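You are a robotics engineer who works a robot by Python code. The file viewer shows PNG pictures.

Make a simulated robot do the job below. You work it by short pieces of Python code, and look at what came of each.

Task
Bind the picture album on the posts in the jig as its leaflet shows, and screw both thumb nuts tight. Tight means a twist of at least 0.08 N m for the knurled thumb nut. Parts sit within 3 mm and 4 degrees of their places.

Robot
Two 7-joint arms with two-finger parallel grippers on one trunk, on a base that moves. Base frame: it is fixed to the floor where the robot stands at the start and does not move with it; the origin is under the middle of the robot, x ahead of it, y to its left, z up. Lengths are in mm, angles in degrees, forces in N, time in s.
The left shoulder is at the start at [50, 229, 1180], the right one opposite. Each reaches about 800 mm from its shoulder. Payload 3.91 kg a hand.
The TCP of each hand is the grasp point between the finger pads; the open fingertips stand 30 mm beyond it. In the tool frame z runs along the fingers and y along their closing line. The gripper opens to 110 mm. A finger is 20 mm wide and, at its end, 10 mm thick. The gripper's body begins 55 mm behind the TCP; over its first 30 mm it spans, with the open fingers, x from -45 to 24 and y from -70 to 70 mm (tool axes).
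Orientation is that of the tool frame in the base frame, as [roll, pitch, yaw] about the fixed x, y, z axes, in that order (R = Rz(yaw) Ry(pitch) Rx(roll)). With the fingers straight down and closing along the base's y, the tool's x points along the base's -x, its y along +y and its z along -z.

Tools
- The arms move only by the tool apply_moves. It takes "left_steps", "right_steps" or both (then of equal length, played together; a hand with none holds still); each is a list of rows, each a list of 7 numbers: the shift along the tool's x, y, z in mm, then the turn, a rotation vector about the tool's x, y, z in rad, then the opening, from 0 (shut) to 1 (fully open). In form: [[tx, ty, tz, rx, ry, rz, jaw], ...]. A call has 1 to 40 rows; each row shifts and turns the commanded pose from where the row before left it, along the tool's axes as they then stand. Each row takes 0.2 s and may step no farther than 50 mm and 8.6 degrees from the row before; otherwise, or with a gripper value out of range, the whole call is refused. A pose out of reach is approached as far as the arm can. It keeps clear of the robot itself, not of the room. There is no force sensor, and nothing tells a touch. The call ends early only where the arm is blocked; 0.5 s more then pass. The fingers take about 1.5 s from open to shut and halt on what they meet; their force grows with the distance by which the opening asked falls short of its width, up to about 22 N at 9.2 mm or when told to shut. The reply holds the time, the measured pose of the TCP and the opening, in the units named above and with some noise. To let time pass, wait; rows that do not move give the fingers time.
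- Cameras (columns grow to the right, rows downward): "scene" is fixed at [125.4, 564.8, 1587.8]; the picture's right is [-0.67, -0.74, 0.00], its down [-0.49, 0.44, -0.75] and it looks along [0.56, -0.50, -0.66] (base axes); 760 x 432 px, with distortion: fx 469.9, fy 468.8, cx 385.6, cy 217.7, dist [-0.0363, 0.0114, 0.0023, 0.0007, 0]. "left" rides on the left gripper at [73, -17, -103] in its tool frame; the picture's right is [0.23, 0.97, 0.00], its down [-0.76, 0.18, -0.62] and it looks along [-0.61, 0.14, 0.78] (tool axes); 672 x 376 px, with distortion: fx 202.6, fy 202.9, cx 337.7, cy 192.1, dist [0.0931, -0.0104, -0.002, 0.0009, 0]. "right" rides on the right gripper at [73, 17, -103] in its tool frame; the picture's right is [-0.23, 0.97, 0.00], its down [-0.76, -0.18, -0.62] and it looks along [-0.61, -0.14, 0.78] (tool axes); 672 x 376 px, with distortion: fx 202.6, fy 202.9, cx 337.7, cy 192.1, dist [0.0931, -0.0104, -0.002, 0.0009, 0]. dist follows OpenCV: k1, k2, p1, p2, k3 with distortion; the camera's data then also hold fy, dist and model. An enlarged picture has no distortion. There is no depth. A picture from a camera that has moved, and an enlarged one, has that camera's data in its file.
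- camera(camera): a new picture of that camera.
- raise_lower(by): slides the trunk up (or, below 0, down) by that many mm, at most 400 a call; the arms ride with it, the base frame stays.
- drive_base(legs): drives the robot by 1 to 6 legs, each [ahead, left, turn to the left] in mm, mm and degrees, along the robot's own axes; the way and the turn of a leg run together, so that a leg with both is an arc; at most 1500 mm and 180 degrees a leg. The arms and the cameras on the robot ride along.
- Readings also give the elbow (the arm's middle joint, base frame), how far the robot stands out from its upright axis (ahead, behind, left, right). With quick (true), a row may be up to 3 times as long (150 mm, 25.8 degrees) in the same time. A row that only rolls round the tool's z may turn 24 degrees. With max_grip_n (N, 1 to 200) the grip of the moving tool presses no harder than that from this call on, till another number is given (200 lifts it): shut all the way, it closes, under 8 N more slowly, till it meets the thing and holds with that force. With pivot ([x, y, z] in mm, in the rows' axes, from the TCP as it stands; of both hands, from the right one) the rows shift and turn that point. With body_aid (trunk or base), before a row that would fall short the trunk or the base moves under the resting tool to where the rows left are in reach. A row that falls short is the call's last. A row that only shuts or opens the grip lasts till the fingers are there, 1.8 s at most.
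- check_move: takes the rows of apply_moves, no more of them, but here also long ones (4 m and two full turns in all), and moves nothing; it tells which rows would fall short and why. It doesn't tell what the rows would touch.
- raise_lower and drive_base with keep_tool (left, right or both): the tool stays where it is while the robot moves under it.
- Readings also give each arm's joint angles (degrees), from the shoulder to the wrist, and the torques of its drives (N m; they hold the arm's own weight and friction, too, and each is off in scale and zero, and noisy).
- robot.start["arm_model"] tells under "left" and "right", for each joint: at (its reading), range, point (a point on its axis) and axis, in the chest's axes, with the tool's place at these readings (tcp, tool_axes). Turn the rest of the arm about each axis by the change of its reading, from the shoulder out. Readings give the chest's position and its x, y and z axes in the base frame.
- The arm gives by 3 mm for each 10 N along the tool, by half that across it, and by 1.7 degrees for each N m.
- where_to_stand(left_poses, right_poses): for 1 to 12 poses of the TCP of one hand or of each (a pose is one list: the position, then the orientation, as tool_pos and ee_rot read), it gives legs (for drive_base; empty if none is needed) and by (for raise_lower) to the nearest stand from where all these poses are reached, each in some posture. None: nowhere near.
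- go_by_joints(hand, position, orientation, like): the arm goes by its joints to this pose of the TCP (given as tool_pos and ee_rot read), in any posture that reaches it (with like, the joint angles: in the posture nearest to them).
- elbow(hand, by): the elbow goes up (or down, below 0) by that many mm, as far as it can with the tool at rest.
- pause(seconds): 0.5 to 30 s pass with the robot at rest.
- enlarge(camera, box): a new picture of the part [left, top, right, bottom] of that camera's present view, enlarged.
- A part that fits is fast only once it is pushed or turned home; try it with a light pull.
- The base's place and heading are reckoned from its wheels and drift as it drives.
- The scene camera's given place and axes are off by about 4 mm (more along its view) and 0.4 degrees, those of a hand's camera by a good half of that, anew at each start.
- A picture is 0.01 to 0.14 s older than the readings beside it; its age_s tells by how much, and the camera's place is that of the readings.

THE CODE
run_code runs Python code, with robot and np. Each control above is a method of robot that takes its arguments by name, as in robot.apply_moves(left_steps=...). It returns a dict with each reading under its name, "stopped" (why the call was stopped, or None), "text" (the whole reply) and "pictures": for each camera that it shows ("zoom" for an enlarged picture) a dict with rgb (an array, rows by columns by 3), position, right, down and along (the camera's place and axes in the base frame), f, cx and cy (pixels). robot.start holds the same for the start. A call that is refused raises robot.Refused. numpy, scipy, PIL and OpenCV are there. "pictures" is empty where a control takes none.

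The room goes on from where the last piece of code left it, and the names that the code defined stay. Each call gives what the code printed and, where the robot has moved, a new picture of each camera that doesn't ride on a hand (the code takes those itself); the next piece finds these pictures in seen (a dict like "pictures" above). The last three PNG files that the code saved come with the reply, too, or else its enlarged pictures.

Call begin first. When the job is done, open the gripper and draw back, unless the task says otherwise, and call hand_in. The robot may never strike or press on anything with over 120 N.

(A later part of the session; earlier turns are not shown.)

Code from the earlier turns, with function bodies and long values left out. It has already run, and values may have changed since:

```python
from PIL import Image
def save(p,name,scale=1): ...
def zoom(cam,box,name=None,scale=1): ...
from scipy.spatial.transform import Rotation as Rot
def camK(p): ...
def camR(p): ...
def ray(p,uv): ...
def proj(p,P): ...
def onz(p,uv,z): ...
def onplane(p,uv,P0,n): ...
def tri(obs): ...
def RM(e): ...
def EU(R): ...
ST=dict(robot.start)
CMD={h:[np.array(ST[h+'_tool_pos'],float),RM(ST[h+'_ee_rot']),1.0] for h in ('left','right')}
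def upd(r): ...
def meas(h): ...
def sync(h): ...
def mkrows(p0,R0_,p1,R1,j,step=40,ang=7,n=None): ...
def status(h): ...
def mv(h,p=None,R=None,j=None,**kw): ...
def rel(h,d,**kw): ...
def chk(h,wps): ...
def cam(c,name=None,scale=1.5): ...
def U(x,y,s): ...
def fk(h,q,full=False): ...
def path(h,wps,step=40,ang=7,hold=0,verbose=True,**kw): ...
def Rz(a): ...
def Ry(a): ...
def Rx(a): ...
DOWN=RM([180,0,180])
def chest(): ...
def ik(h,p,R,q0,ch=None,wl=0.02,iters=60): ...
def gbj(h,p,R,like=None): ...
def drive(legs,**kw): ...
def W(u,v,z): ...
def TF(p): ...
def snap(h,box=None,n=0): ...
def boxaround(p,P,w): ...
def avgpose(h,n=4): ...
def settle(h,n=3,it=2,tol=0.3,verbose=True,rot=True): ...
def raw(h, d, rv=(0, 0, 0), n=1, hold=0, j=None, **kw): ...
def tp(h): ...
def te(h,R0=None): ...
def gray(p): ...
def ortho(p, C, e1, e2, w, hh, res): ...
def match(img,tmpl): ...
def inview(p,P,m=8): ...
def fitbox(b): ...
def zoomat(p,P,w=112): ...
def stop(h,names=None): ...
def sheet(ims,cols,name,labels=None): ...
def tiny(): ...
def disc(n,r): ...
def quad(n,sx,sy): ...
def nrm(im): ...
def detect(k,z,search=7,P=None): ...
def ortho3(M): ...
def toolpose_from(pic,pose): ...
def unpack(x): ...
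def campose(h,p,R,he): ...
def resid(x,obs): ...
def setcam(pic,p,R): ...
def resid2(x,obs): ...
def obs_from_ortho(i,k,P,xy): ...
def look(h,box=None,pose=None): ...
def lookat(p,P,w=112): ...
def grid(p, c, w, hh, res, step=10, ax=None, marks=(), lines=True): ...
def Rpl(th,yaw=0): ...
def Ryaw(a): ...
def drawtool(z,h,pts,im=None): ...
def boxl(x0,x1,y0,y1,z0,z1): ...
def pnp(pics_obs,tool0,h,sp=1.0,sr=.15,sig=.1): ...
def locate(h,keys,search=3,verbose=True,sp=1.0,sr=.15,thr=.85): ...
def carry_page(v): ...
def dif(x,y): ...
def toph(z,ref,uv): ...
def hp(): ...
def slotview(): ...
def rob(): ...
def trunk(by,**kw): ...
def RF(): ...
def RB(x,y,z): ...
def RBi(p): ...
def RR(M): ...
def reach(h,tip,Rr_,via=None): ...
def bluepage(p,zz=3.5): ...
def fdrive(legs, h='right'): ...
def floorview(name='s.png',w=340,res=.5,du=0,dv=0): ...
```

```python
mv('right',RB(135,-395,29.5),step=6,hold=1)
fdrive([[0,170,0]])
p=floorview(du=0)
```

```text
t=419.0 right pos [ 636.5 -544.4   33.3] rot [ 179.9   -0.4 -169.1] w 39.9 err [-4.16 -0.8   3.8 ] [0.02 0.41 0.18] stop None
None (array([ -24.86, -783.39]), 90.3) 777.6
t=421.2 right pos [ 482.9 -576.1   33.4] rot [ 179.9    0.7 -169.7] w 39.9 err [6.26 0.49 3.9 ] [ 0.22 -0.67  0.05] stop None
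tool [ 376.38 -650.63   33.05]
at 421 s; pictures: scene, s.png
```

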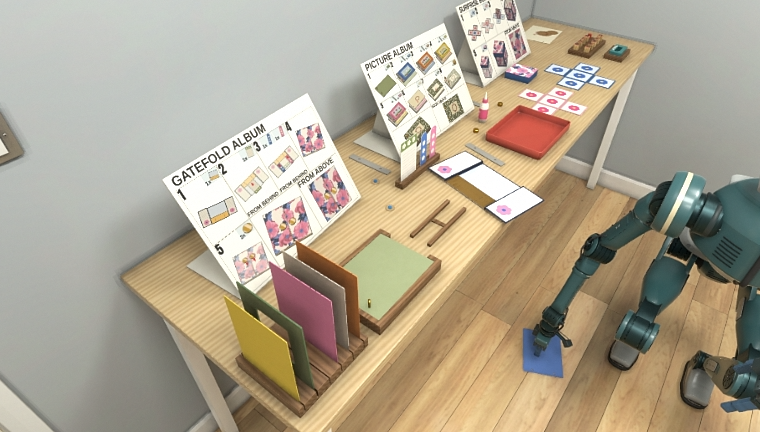

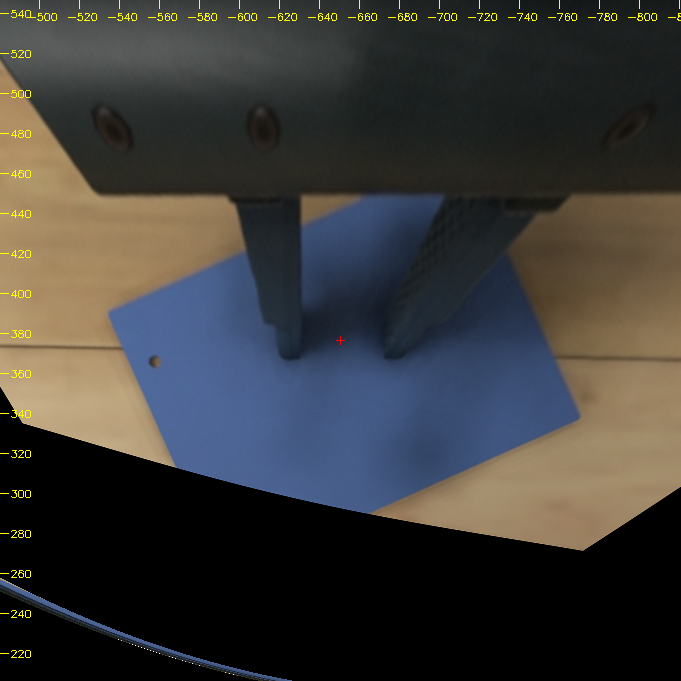

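```python
mv('right',RB(140,-425,29.5),RR(Rz(-140)@DOWN),step=6,ang=4,hold=1); print(ST['right_joint angles'])
mv('right',RB(140,-430,29.5),RR(Rz(-203)@DOWN),step=6,ang=4,hold=1); print(ST['right_joint angles'])
p=floorview()
```

```text
t=424.1 right pos [ 510.9 -565.6   34. ] rot [180.    0.4 141. ] w 40.4 err [5.44 0.61 4.5 ] [-0.25 -0.31  0.76] stop None
[-8.0, 21.9, -5.6, 33.2, -135.7, 30.3, -71.8]
STOPPED stopped in row 12 (right hand): the arm was blocked (arm near the robot's body); the commanded pose is now the measured one ["stopped in row 12 (right hand): the arm was blocked (arm near the robot's body); the commanded pose is now the measured one"]
t=426.9 right pos [ 513.8 -566.5   34.3] rot [179.9   0.1 100.2] w 40.1 err [0. 0. 0.] [0. 0. 0.] stop stopped in row 12 (right hand): the arm was blocked (arm near the robot's body); the commanded pose is now the measured one
[-8.1, 18.9, 6.2, 33.1, -141.9, 32.7, -37.2]
tool [ 409.23 -646.46   33.75]
at 427 s; pictures: scene, s.png
```

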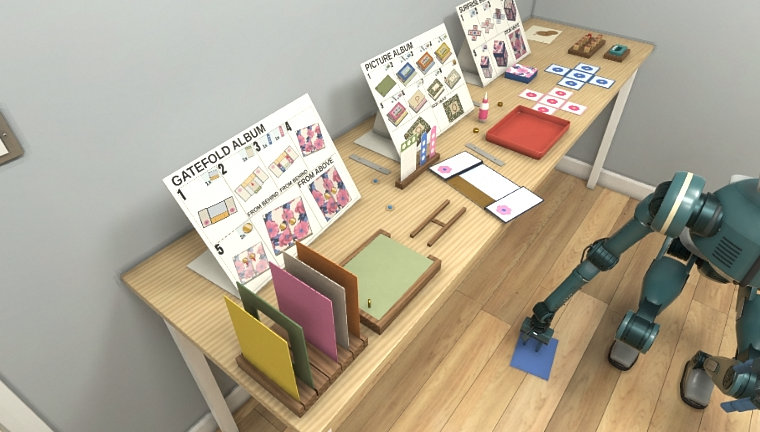

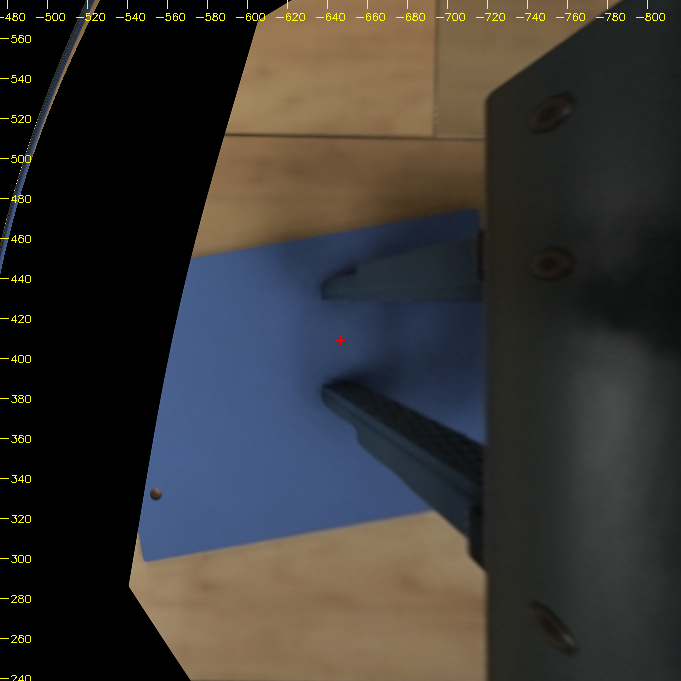

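```python
mv('right',RB(140,-430,55),step=10)
r=upd(robot.elbow(hand='right',by=25)); print(r['stopped'],ST['right_joint angles'],RBi(ST['right_elbow']))
fdrive([[-50,0,0]])
mv('right',W(398.6,-704.3,50),RR(Rz(-170)@DOWN),1.0,step=15,hold=4); print(ST['right_joint angles'],RBi(ST['right_elbow']),RBi(meas('right')[0]))
p=floorview()
```

```text
t=428.0 right pos [ 510.9 -565.1   52.3] rot [179.8   0.1 100.1] w 40.2 err [ 0.04 -0.12 -2.7 ] [ 0.02 -0.1  -0.1 ] stop None
None [-11.9, 30.5, -23.0, 44.7, -130.8, 29.8, -14.1] [  12.5  -379.87  507.6 ]
None (array([ -22.55, -835.87]), 90.3) 777.3
t=430.4 right pos [ 520.1 -613.1   50.5] rot [179.9   0.1 100.1] w 40.2 err [-0.85  0.44 -4.5 ] [-0.    0.   -0.08] stop None
t=431.7 right pos [ 512.7 -625.3   44.3] rot [179.9   0.2 110. ] w 110.0 err [-1.05 -0.02 -5.7 ] [-0.15 -0.16 -0.21] stop None
[-12.0, 30.2, -26.3, 43.8, -130.4, 27.2, -21.8] [  10.62 -377.06  508.9 ] [ 130.23 -419.84   44.3 ]
tool [ 397.04 -704.51   44.09]
at 432 s; pictures: scene, s.png
```

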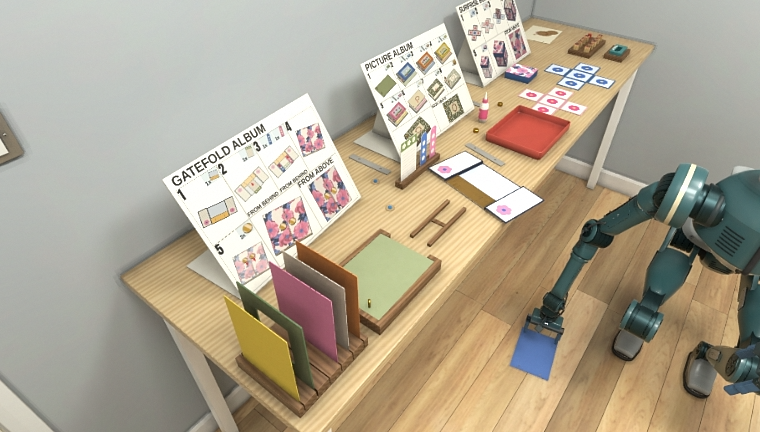

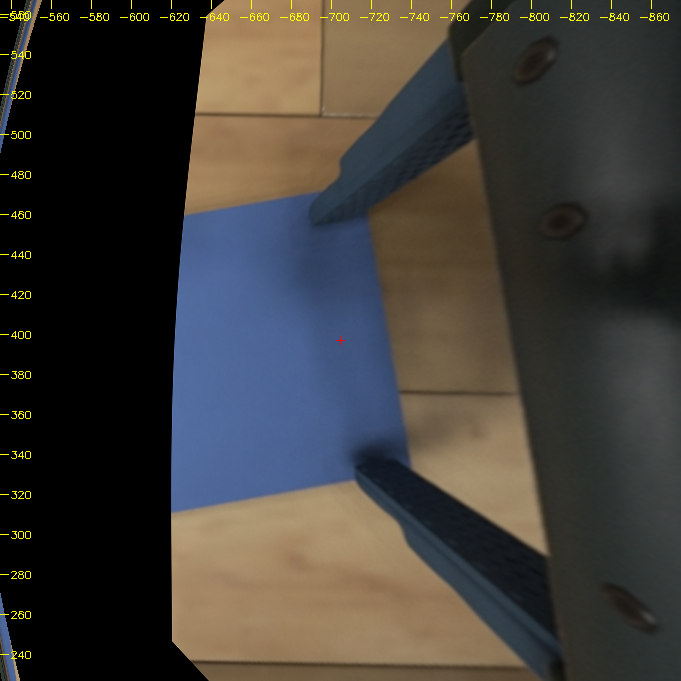

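```python
def resync(h):
    p=look(h); CMD[h][0]=p['tool'][0].copy(); CMD[h][1]=p['tool'][1].copy()
resync('right')
mv('right',W(398.6,-704.3,38),RR(Rz(-170)@DOWN),100/110,step=4,hold=2)
mv('right',W(398.6,-704.3,30),step=2.5,hold=1); print(ST['right_joint torques'])
mv('right',None,RR(Rz(-220)@DOWN),ang=3,hold=1); print(ST['right_joint angles'],RBi(ST['right_elbow']))
p=floorview()
```

```text
t=432.7 right pos [ 513.8 -625.6   37.4] rot [-180.    -0.1  110.5] w 100.1 err [ 0.05 -0.32 -0.6 ] [0.09 0.03 0.29] stop None
t=433.9 right pos [ 514.7 -624.3   32.7] rot [179.9   0.  110.5] w 100.1 err [0.95 0.98 2.7 ] [ 0.03 -0.09  0.29] stop None
[0.58, 6.95, 0.56, -0.38, -0.26, -0.7, -0.05]
t=437.7 right pos [ 516.8 -623.8   33.6] rot [-180.    -0.2   61.4] w 100.1 err [3.05 1.48 3.6 ] [ 0.17 -0.1   1.19] stop None
[-9.4, 25.2, -16.7, 35.3, -129.4, 27.2, 13.6] [  21.73 -355.99  494.3 ]
tool [ 402.44 -703.25   33.25]
at 438 s; pictures: scene, s.png
```

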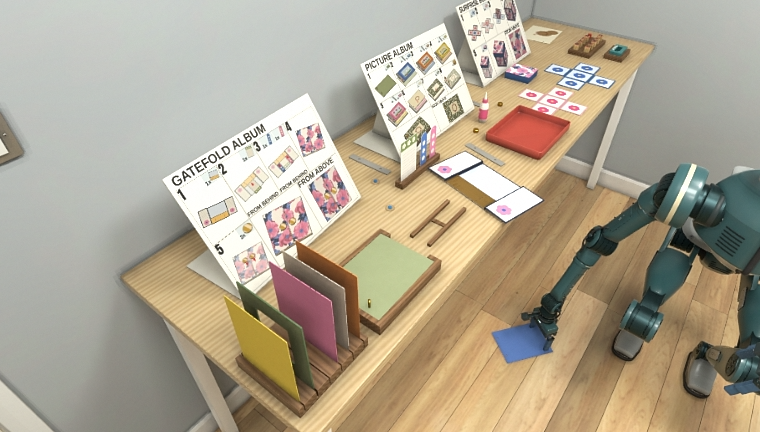

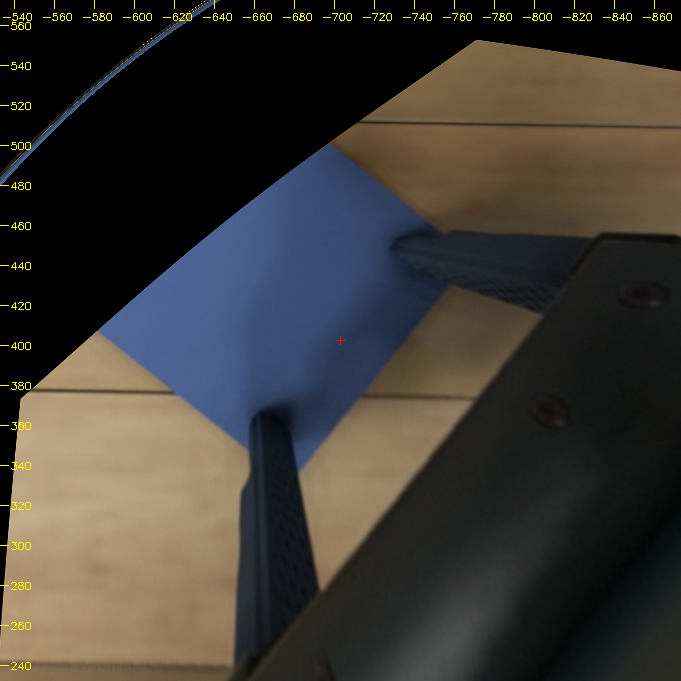

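```python
mv('right',None,RR(Rz(-272)@DOWN),ang=3,hold=1); print(ST['right_joint angles'],RBi(ST['right_elbow']))
fdrive([[300,70,0]])
p=floorview()
```

```text
t=441.7 right pos [ 516.4 -623.7   33.6] rot [180.   -0.1   9.3] w 100.1 err [2.65 1.58 3.6 ] [ 0.02 -0.1   1.09] stop None
[-10.0, 20.7, -2.0, 35.2, -138.0, 30.7, 59.0] [  21.04 -336.15  487.4 ]
None (array([ -94.59, -533.28]), 90.39999999999999) 777.1
t=443.9 right pos [ 392.8 -336.9   34.3] rot [-180.    -0.1    8.3] w 100.1 err [3.85 0.28 4.3 ] [ 0.01 -0.1   0.09] stop None
tool [ 328.3  -399.47   34.24]
at 444 s; pictures: scene, s.png
```

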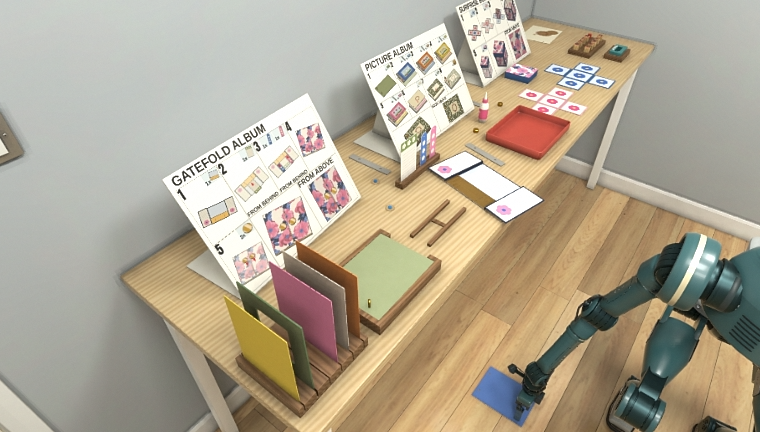

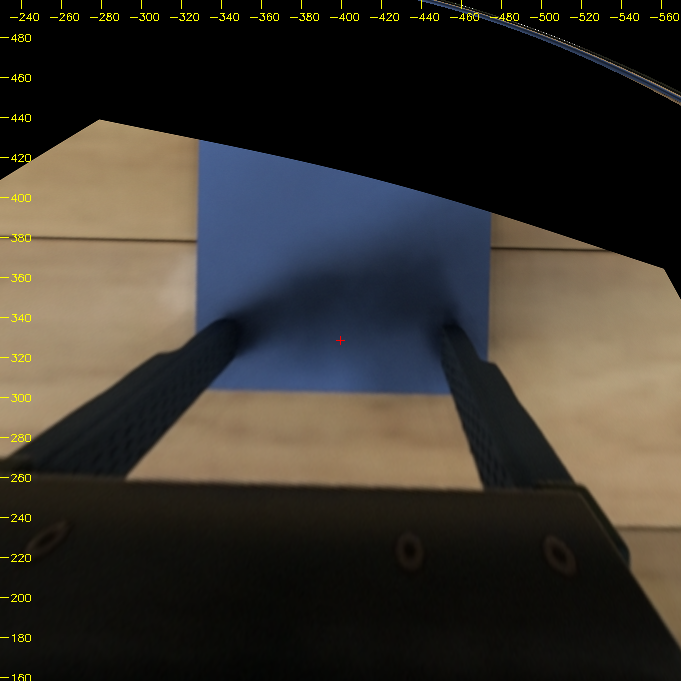

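```python
fdrive([[655,0,0]])
p=floorview()
Lx=look('left'); z=lookat(Lx,W(480,262,30),200); save(z,'l.png',1.5)
Image.fromarray(grid(z,(470,262,0),300,380,.5,20,lines=False)).save('s2.png')
```

```text
None (array([-101.82,  122.12]), 90.39999999999999) 778.1
t=447.3 right pos [272.2 304.6  33.7] rot [-180.     0.     8.3] w 100.1 err [ 2.22 -0.54  3.7 ] [ 0.    0.   -0.02] stop None
tool [320.62 253.36  33.47]
at 447 s; pictures: scene, s.png, l.png, s2.png
```

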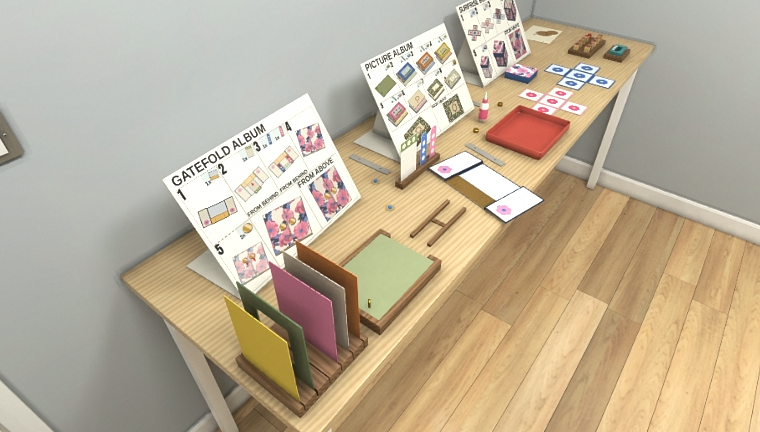

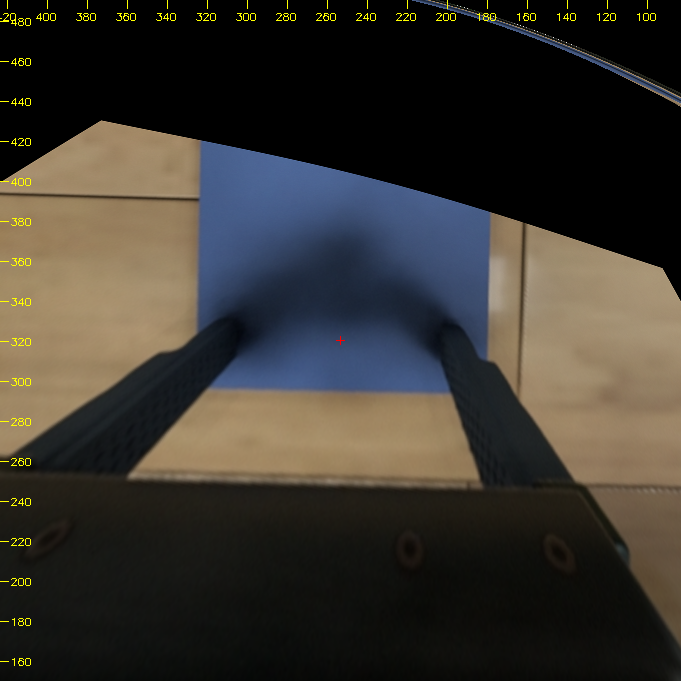

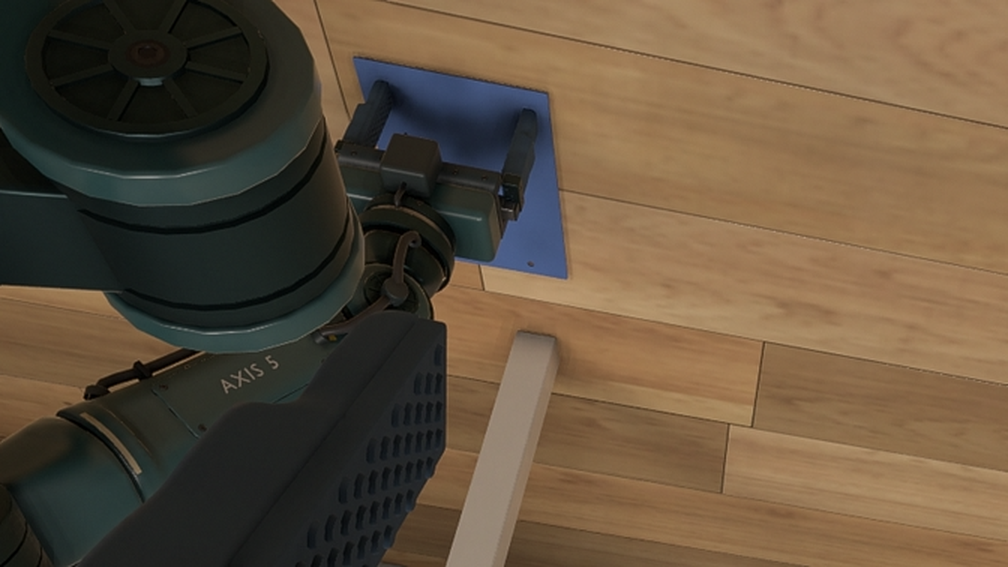

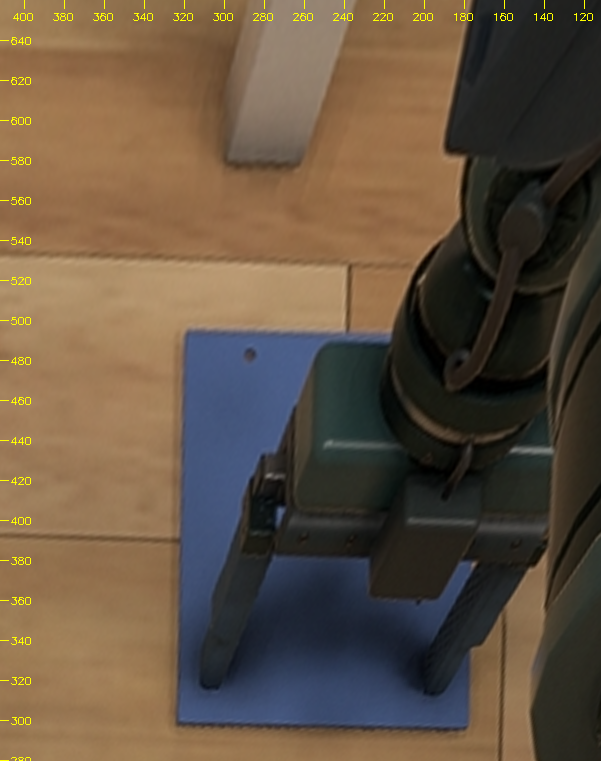

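```python
fdrive([[33,-80,0]])
mv('right',CMD['right'][0]+[0,0,28],step=7)
Rp=lambda al: RR(Rx(al)@Rz(-180)@DOWN)
print(TF(Rp(-6)[:,2]),TF(Rp(-6)[:,1]))
mv('right',RB(135,-420,62),Rp(-6),60/110,step=10,hold=2); print(ST['right_joint angles'],RBi(ST['right_elbow']))
p=floorview(du=40,w=380)
Lx=look('left'); z=lookat(Lx,W(480,280,30),200)
Image.fromarray(grid(z,(490,280,3.5),240,300,.4,20,lines=False)).save('s2.png')
```

```text
None (array([-19.01, 154.57]), 90.3) 778.4
t=448.8 right pos [344.1 348.4  34.1] rot [-180.    -0.1    8.3] w 100.1 err [ 1.89 -2.2   4.1 ] [ 0.01 -0.1   0.05] stop None
t=450.5 right pos [345.3 349.3  58.2] rot [-180.    -0.1    8.3] w 100.1 err [ 3.09 -1.3   0.2 ] [ 0.01 -0.1   0.05] stop None
[ 0.1   0.   -0.99] [0.99 0.01 0.1 ]
t=454.2 right pos [342.6 353.7  62.3] rot [174.1   0.2 100.3] w 60.0 err [ 2.44 -1.61  0.3 ] [-0.21  0.06  0.05] stop None
[-14.4, 34.9, -32.8, 54.7, -149.0, 30.1, 14.3] [   2.85 -396.03  516.9 ]
tool [398.43 290.65  62.38]
at 454 s; pictures: scene, s.png, s2.png
```

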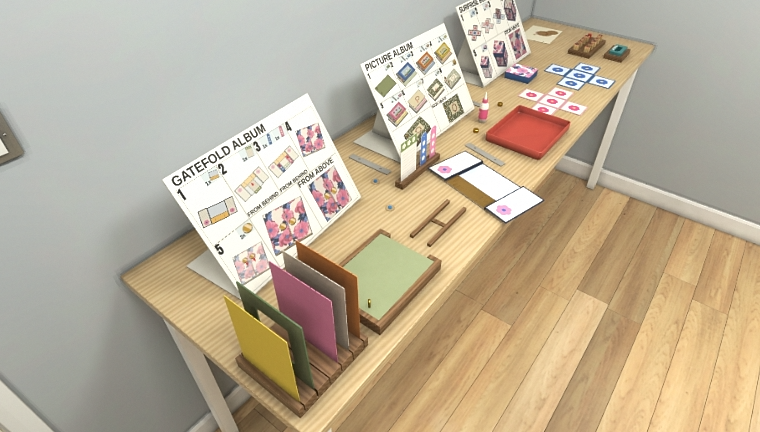

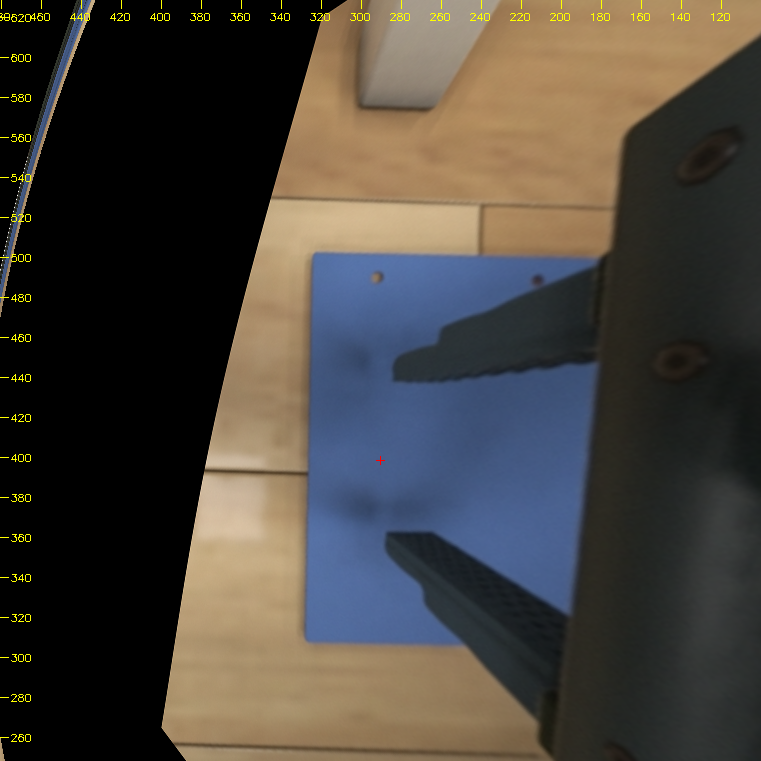

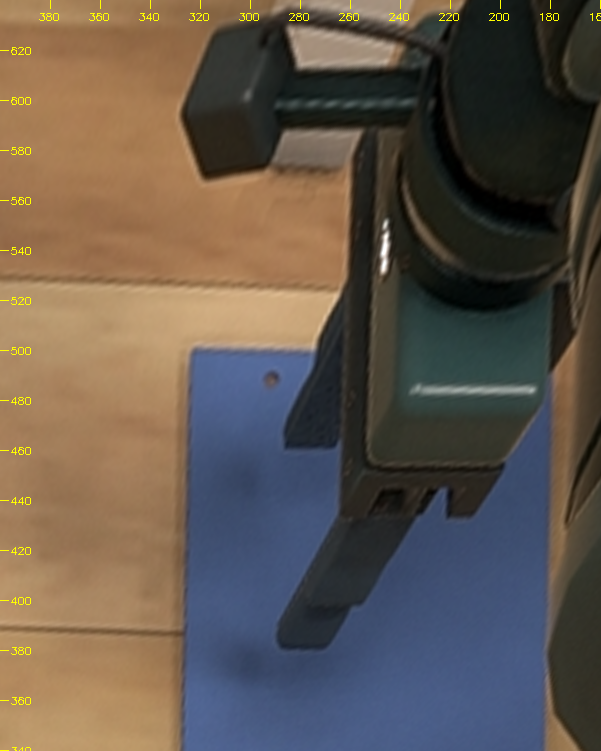

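```python
Rv=Rp(0)
path('right',[(W(398,253,50),Rv,40/110),(W(398,253,37),)],step=10,hold=1)
mv('right',W(398,253,29),step=2.5,hold=1)
mv('right',W(440,284,29),step=5,hold=1)
mv('right',W(437,284,48),step=5)
mv('right',W(400,282,48),step=15)
p=floorview(du=60,w=380,res=.6)
```

```text
t=456.0 right pos [352.4 317.8  36.5] rot [-179.8    0.   100.3] w 40.3 err [ 3.82  0.14 -0.5 ] [-0.04  0.2   0.05] stop None
t=457.1 right pos [351.7 316.8  33.9] rot [-179.8    0.   100.3] w 39.5 err [ 3.12 -0.86  4.9 ] [-0.04  0.2   0.05] stop None
t=459.6 right pos [390.8 353.6  32.9] rot [-179.7    0.3  100.3] w 39.4 err [ 6.18 -1.82  3.9 ] [-0.35  0.24  0.05] stop None
t=460.8 right pos [383.3 353.4  49.8] rot [179.7   0.2 100.3] w 39.9 err [ 1.64 -1.5   1.8 ] [-0.14 -0.33  0.05] stop None
t=461.8 right pos [346.9 346.1  50.2] rot [179.7   0.2 100.3] w 39.9 err [ 1.34 -0.47  2.2 ] [-0.14 -0.33  0.05] stop None
tool [402.21 281.85  49.82]
at 462 s; pictures: scene, s.png
```

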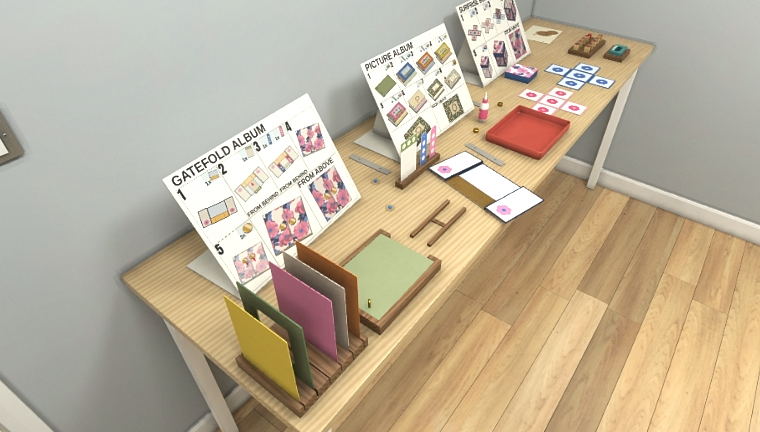

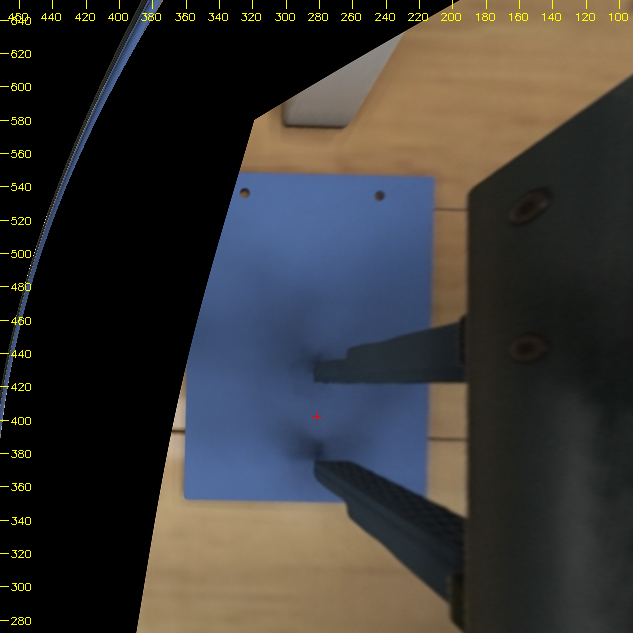

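```python
raw('right',(-2,1,-1))
mv('right',W(402,284,37),step=6)
mv('right',W(402,284,30),step=2.5,hold=1)
mv('right',W(430,283,30),step=5,hold=1)
mv('right',W(428,283,48),step=5)
def Apose(u,v,z,al,w):
    # pose of TCP so that the inner tip edge of the -y finger is at (u,v,z)
    R=Rp(al); return W(u,v,z)-R@np.array([0,-w/2,30]),R,w/110
path('right',[Apose(368,283,14,-6,60)],step=15,hold=3)
p=floorview(du=60,w=380,res=.6); tpz,R=p['tool']; print('A tip',TF(tpz+R@np.array([0,-30,30])))
```

```text
t=463.1 right pos [347.2 349.   38.9] rot [179.8   0.2 100.3] w 39.9 err [0.01 0.11 1.9 ] [-0.16 -0.23  0.05] stop None
t=464.0 right pos [347.9 350.1  33.2] rot [-180.     0.2  100.3] w 39.9 err [0.71 1.21 3.2 ] [-0.2  -0.04  0.05] stop None
t=465.5 right pos [373.4 356.5  33. ] rot [-179.8    0.   100.3] w 39.3 err [-1.54  3.78  3.  ] [-0.04  0.2   0.05] stop None
t=466.6 right pos [372.  353.2  47.5] rot [179.9   0.1 100.3] w 39.9 err [-0.97  0.83 -0.5 ] [-0.08 -0.12  0.05] stop None
t=467.9 right pos [341.3 347.8  47.9] rot [173.8   0.3 100.4] w 59.8 err [1.16 0.99 0.93] [-0.26 -0.25  0.15] stop None
tool [396.41 283.75  47.06]
A tip [369.8  283.35  14.01]
at 468 s; pictures: scene, s.png
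```

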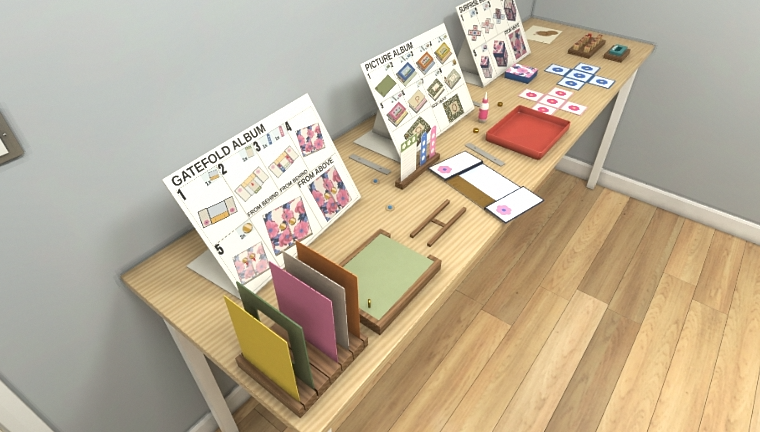

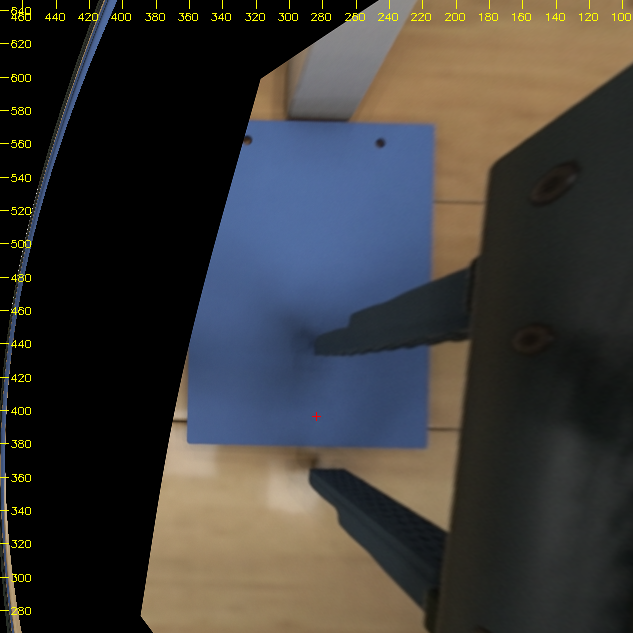

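```python
Rp=lambda al: RR(Rz(-1.3)@Rx(al)@Rz(-180)@DOWN)
def sideview(name='s.png'):
    p=look('right'); tpz,R=p['tool']; w=ST['right_gripper_width']; A=tpz+R@np.array([0,-w/2,30]); print('A tip',TF(A),'torq',ST['right_joint torques'])
    z=lookat(p,A,130); sheet([p['rgb'],z['rgb']],2,name); return p
path('right',[Apose(372,288,4,-6,60),Apose(372,288,0,-6,60)],step=4,hold=1); print(ST['right_joint torques'])
path('right',[Apose(386,288,0.3,-6,60)],step=2,hold=1)
p=sideview()
```

```text
t=469.1 right pos [344.9 351.7  33.6] rot [174.1  -0.1  99.2] w 59.8 err [ 1.58 -0.12  0.63] [0.08 0.11 0.25] stop None
[0.6, 7.02, 0.27, 0.44, -0.02, -0.19, -0.01]
t=471.0 right pos [354.8 352.7  34. ] rot [174.3   0.   99.2] w 61.0 err [-2.31 -1.53  0.73] [-0.05  0.3   0.25] stop None
A tip [381.99 287.5    1.03] torq [0.23, 10.83, 1.13, -1.09, -0.31, 0.04, -0.04]
at 471 s; pictures: scene, s.png
```

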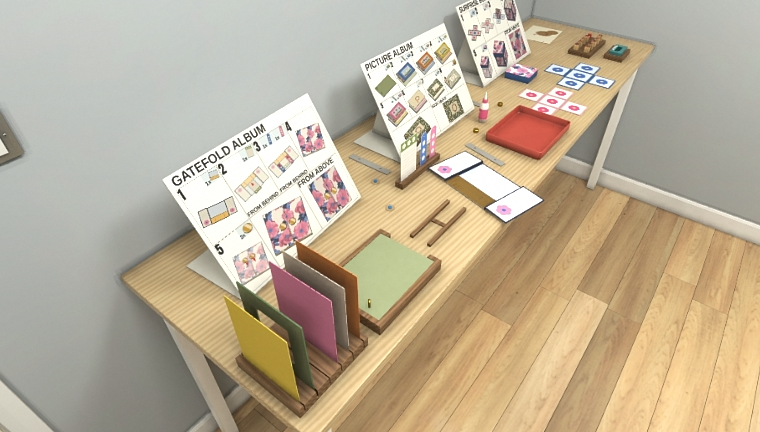

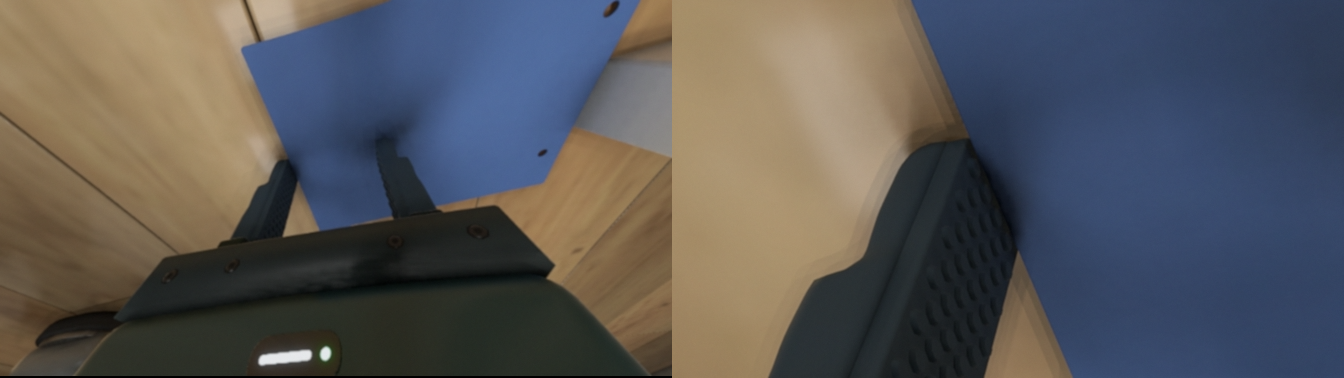

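```python
def arc(th,s=2.0,ov=5.5,al=-6,w=60):
    t=np.radians(th); c=np.array([576-(194-ov)*np.cos(t),288-2*(1-np.cos(t))*2,2.3+(194-ov)*np.sin(t)])
    tip=c+s*TF(Rp(al)[:,2]); return Apose(*tip,al,w)
path('right',[arc(t) for t in np.arange(0,15.1,1)],step=5,hold=1)
p=sideview()
Lx=look('left'); z=lookat(Lx,W(450,280,60),200); save(z,'l.png',1.2)
```

```text
t=474.5 right pos [361.6 355.6  81.9] rot [174.8  -0.3  99. ] w 61.6 err [-3.55  0.11 -0.17] [0.17 0.84 0.05] stop None
A tip [389.17 288.13  49.02] torq [-0.66, 13.92, 1.85, -1.88, -1.03, 0.66, -0.04]
at 475 s; pictures: scene, s.png, l.png
```

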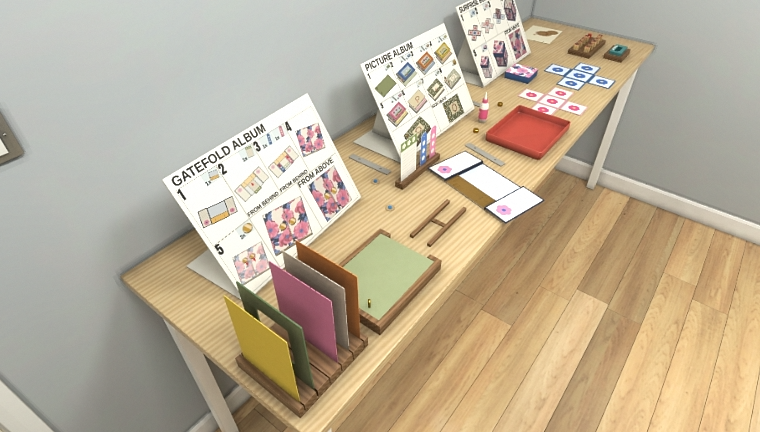

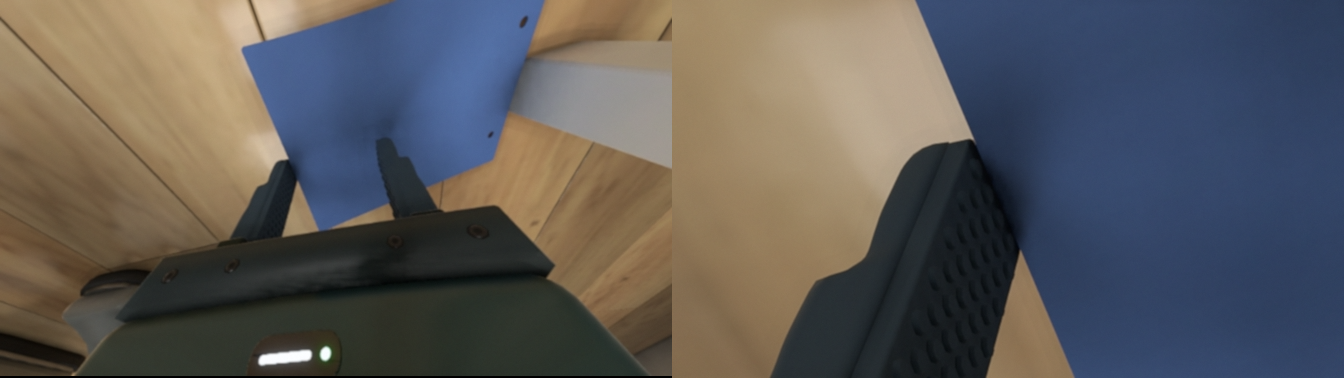

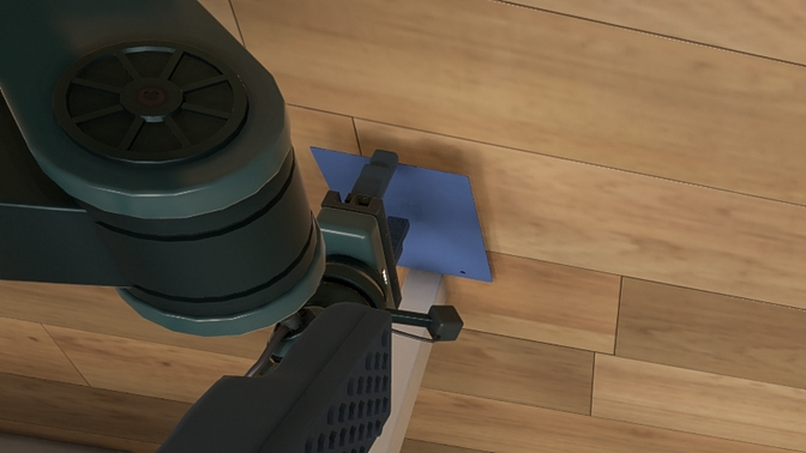

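```python
path('right',[arc(t,al=-6-(t-15)*8/23) for t in np.arange(16,38.1,1)],step=6,hold=1)
p=sideview(); print(ST['right_joint angles'],RBi(ST['right_elbow']),ST['stands out'])
```

```text
t=479.6 right pos [395.3 360.2 152.4] rot [166.1   0.2  98.8] w 60.0 err [ 1.51  0.35 -0.38] [-0.21  0.07 -0.15] stop None
A tip [429.99 286.85 116.55] torq [-0.35, 10.05, 1.97, 1.82, -0.18, -0.12, 0.03]
[-24.8, 53.7, -34.0, 81.0, -157.8, 41.1, 38.4] [ -14.11 -471.51  595.1 ] [501.0, 295.0, 455.0, 541.0]
at 480 s; pictures: scene, s.png
```

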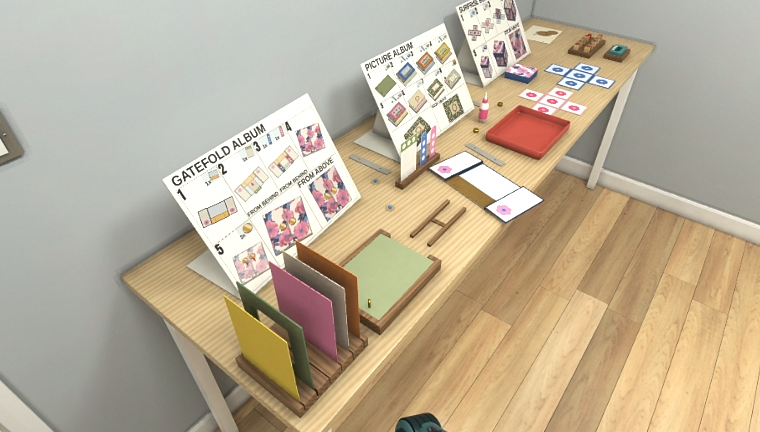

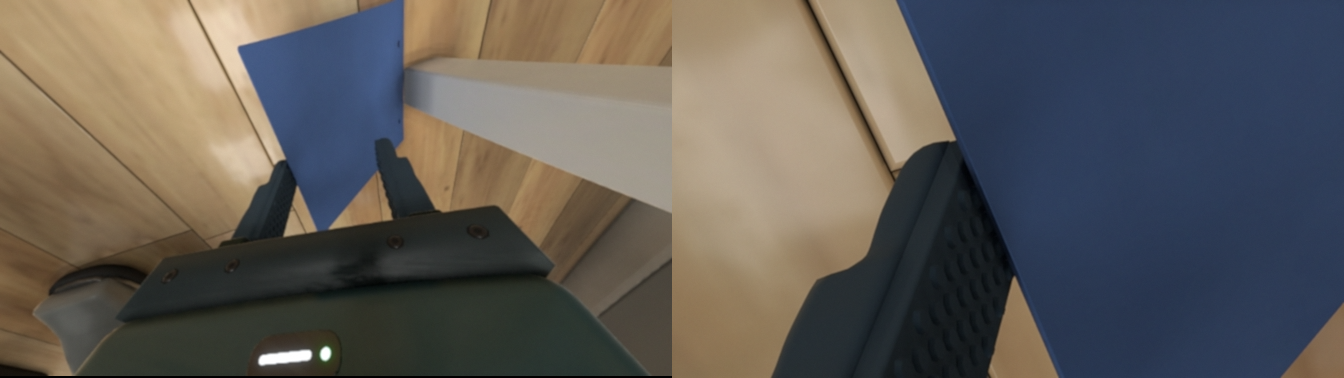

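```python
path('right',[arc(40+k*.8,s=9+k*1.5,ov=0,al=-14-k*.5) for k in range(0,11)],step=6,hold=1)
print(ST['right_joint angles'],RBi(ST['right_elbow']),ST['stands out'])
p=sideview()
```

```text
t=482.3 right pos [416.5 365.3 161.2] rot [160.8   0.4  99.2] w 60.0 err [ 0.15  2.07 -0.71] [-0.36 -0.26  0.25] stop None
[-25.1, 54.9, -34.0, 81.4, -162.6, 44.0, 42.3] [ -14.31 -474.02  600.7 ] [501.0, 295.0, 455.0, 545.0]
A tip [454.6  288.04 123.3 ] torq [-0.16, 9.49, 1.32, 1.72, -0.16, 0.21, -0.07]
at 482 s; pictures: scene, s.png
```

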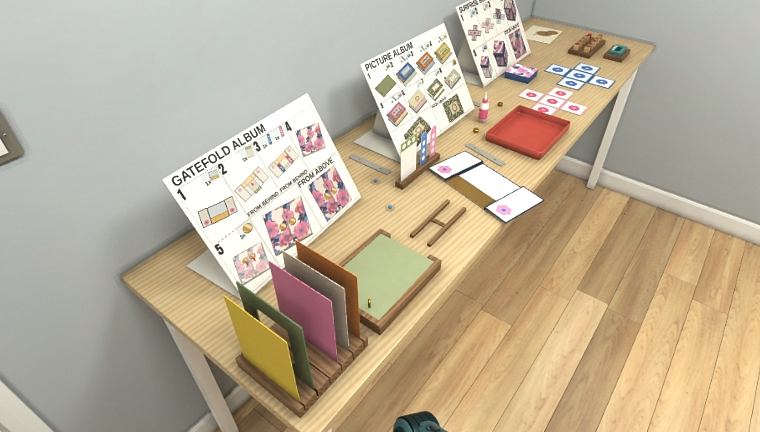

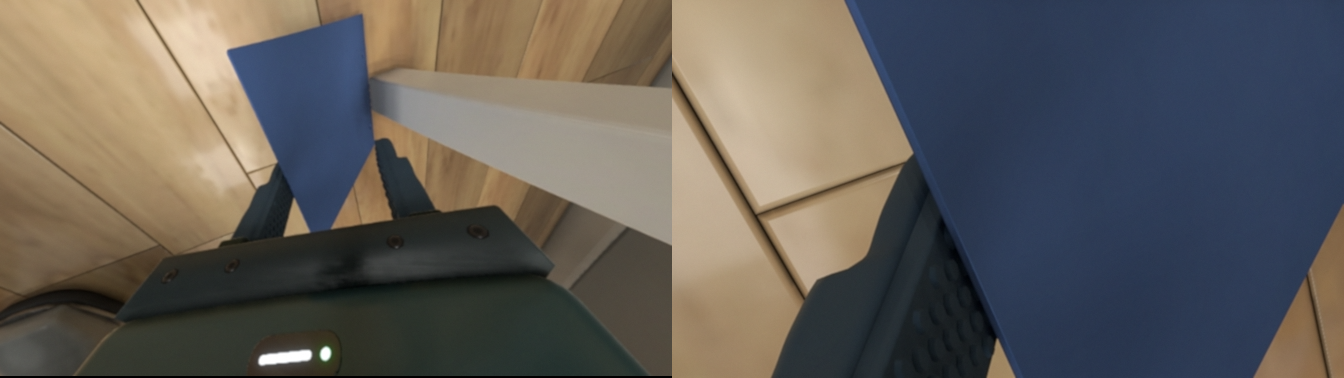

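```python
r=upd(robot.raise_lower(by=80,keep_tool='right')); sync('left'); status('right'); print(r['stopped'],ST['right_joint angles'],RBi(ST['right_elbow']),ST['stands out'])
wps=[arc(48+k*1.0,s=24+k*1.7,ov=0,al=-19-k*.7,w=60) for k in range(1,13)]
print(chk('right',[(w[0],w[1]) for w in wps]))
p=sideview()
```

```text
t=484.1 right pos [416.9 365.2 165.1] rot [160.9   0.4  99.2] w 60.0 err [0.55 1.97 3.19] [-0.38 -0.16  0.25] stop None
None [-12.6, 42.3, -41.6, 56.1, -163.8, 33.4, 37.3] [  13.6 -431.   619.3] [501.0, 295.0, 455.0, 545.0]
every row is in reach
A tip [454.7  287.27 126.97] torq [0.21, 10.02, 1.66, 0.83, -0.34, 0.19, 0.09]
at 484 s; pictures: scene, s.png
```

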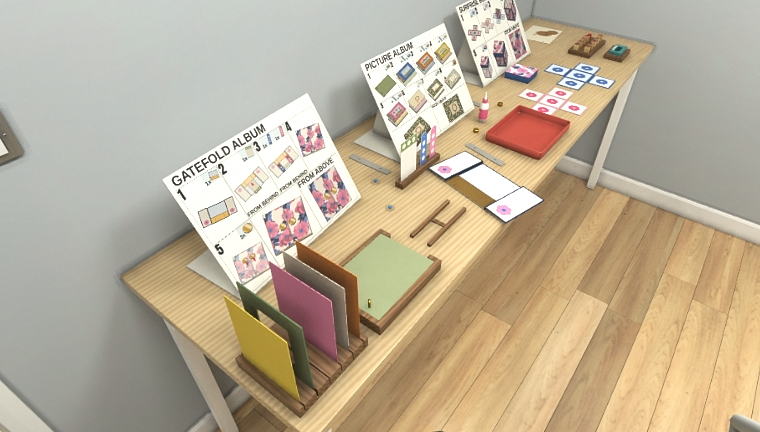

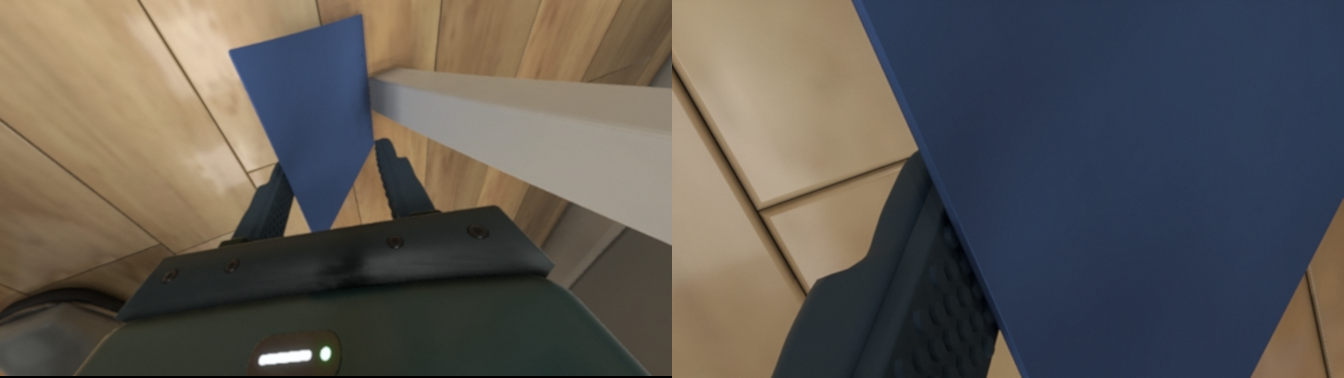

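```python
wps=[arc(48+k*1.0,s=24+k*1.9,ov=0,al=-19-k*.75,w=60-k*3.4) for k in range(1,13)]
path('right',wps,step=8,hold=2)
print(ST['right_joint angles'],RBi(ST['right_elbow']),ST['stands out'])
p=sideview()
q=setcam(p,np.zeros(3),np.eye(3))
```

```text
t=487.7 right pos [438.9 366.1 161.8] rot [152.1   0.2  99.2] w 19.6 err [ 0.04 -0.54  1.82] [-0.21  0.07  0.25] stop None
[10.8, 44.6, -94.7, 48.9, -163.7, 33.0, 76.5] [  93.71 -433.28  625.3 ] [501.0, 295.0, 455.0, 551.0]
A tip [500.61 285.23 129.55] torq [0.87, 9.53, 0.33, 0.36, -0.23, 0.38, 0.11]
at 488 s; pictures: scene, s.png
```

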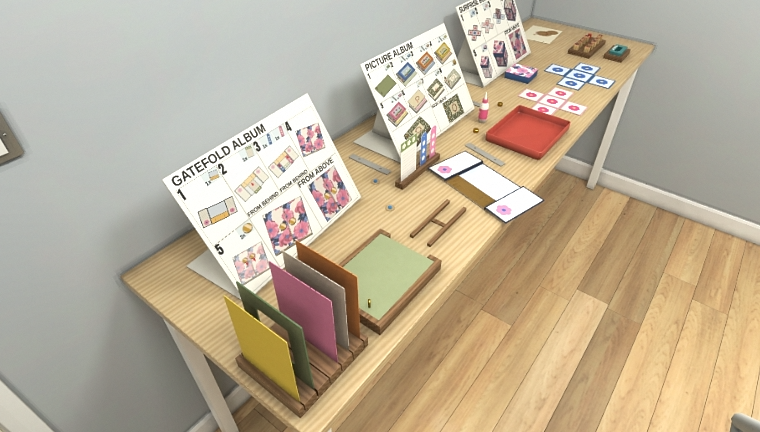

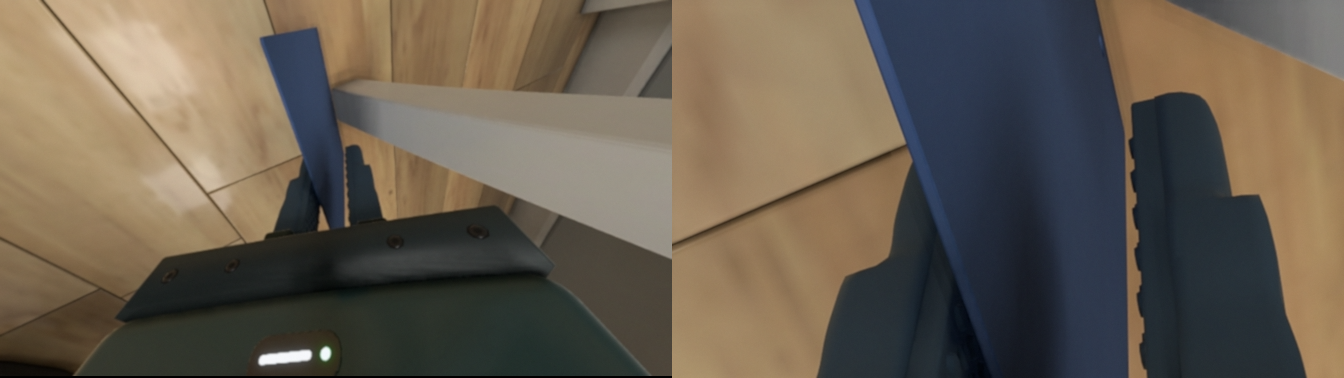

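```python
mv('right',None,None,0.0,hold=2)
def spath(h,wps,step=15,ang=4,n=5,wmin=1.0,**kw):
    # like path, but in short calls with a check of the grip after each
    p,R,j=CMD[h]; seq=[]
    for w in wps:
        p1=p if w[0] is None else np.array(w[0],float); R1=R if len(w)<2 or w[1] is None else w[1]
        rv=Rot.from_matrix(R.T@R1).as_rotvec(); m=max(1,int(np.ceil(max(np.linalg.norm(p1-p)/step,np.degrees(np.linalg.norm(rv))/ang))))
        seq+=[(p+(p1-p)*(i+1)/m,R@Rot.from_rotvec(rv*(i+1)/m).as_matrix()) for i in range(m)]; p,R=p1,R1
    ws=[]
    for i in range(0,len(seq),n):
        if not path(h,seq[i:i+n],step=step*1.01,ang=ang*1.01,verbose=False,**kw): return False
        ws.append(ST[h+'_gripper_width'])
        if ws[-1]<wmin: print('LOST at',tp(h),ws); return False
    print('w',ws); status(h); return True
p0=TF(CMD['right'][0])
spath('right',[(W(p0[0]-40,p0[1],p0[2]+30),None)],step=8)
p=sideview(); print(ST['right_joint angles'],RBi(ST['right_elbow']),ST['stands out'])
```

```text
t=488.8 right pos [437.5 367.  160.6] rot [152.9   0.2  99.1] w 3.0 err [-1.36  0.36  0.62] [-0.34  0.86  0.14] stop None
w [3.0, 3.0]
t=490.9 right pos [402.  362.  189.9] rot [152.2   0.1  99.2] w 3.0 err [ 2.54  2.24 -0.08] [-0.13  0.18  0.25] stop None
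A tip [471.16 286.53 162.31] torq [1.39, 9.0, -0.08, 1.22, -0.1, 0.44, 0.08]
[19.8, 49.4, -108.8, 66.3, -164.0, 43.0, 87.3] [ 115.1  -451.58  653.8 ] [501.0, 295.0, 455.0, 518.0]
at 491 s; pictures: scene, s.png
```

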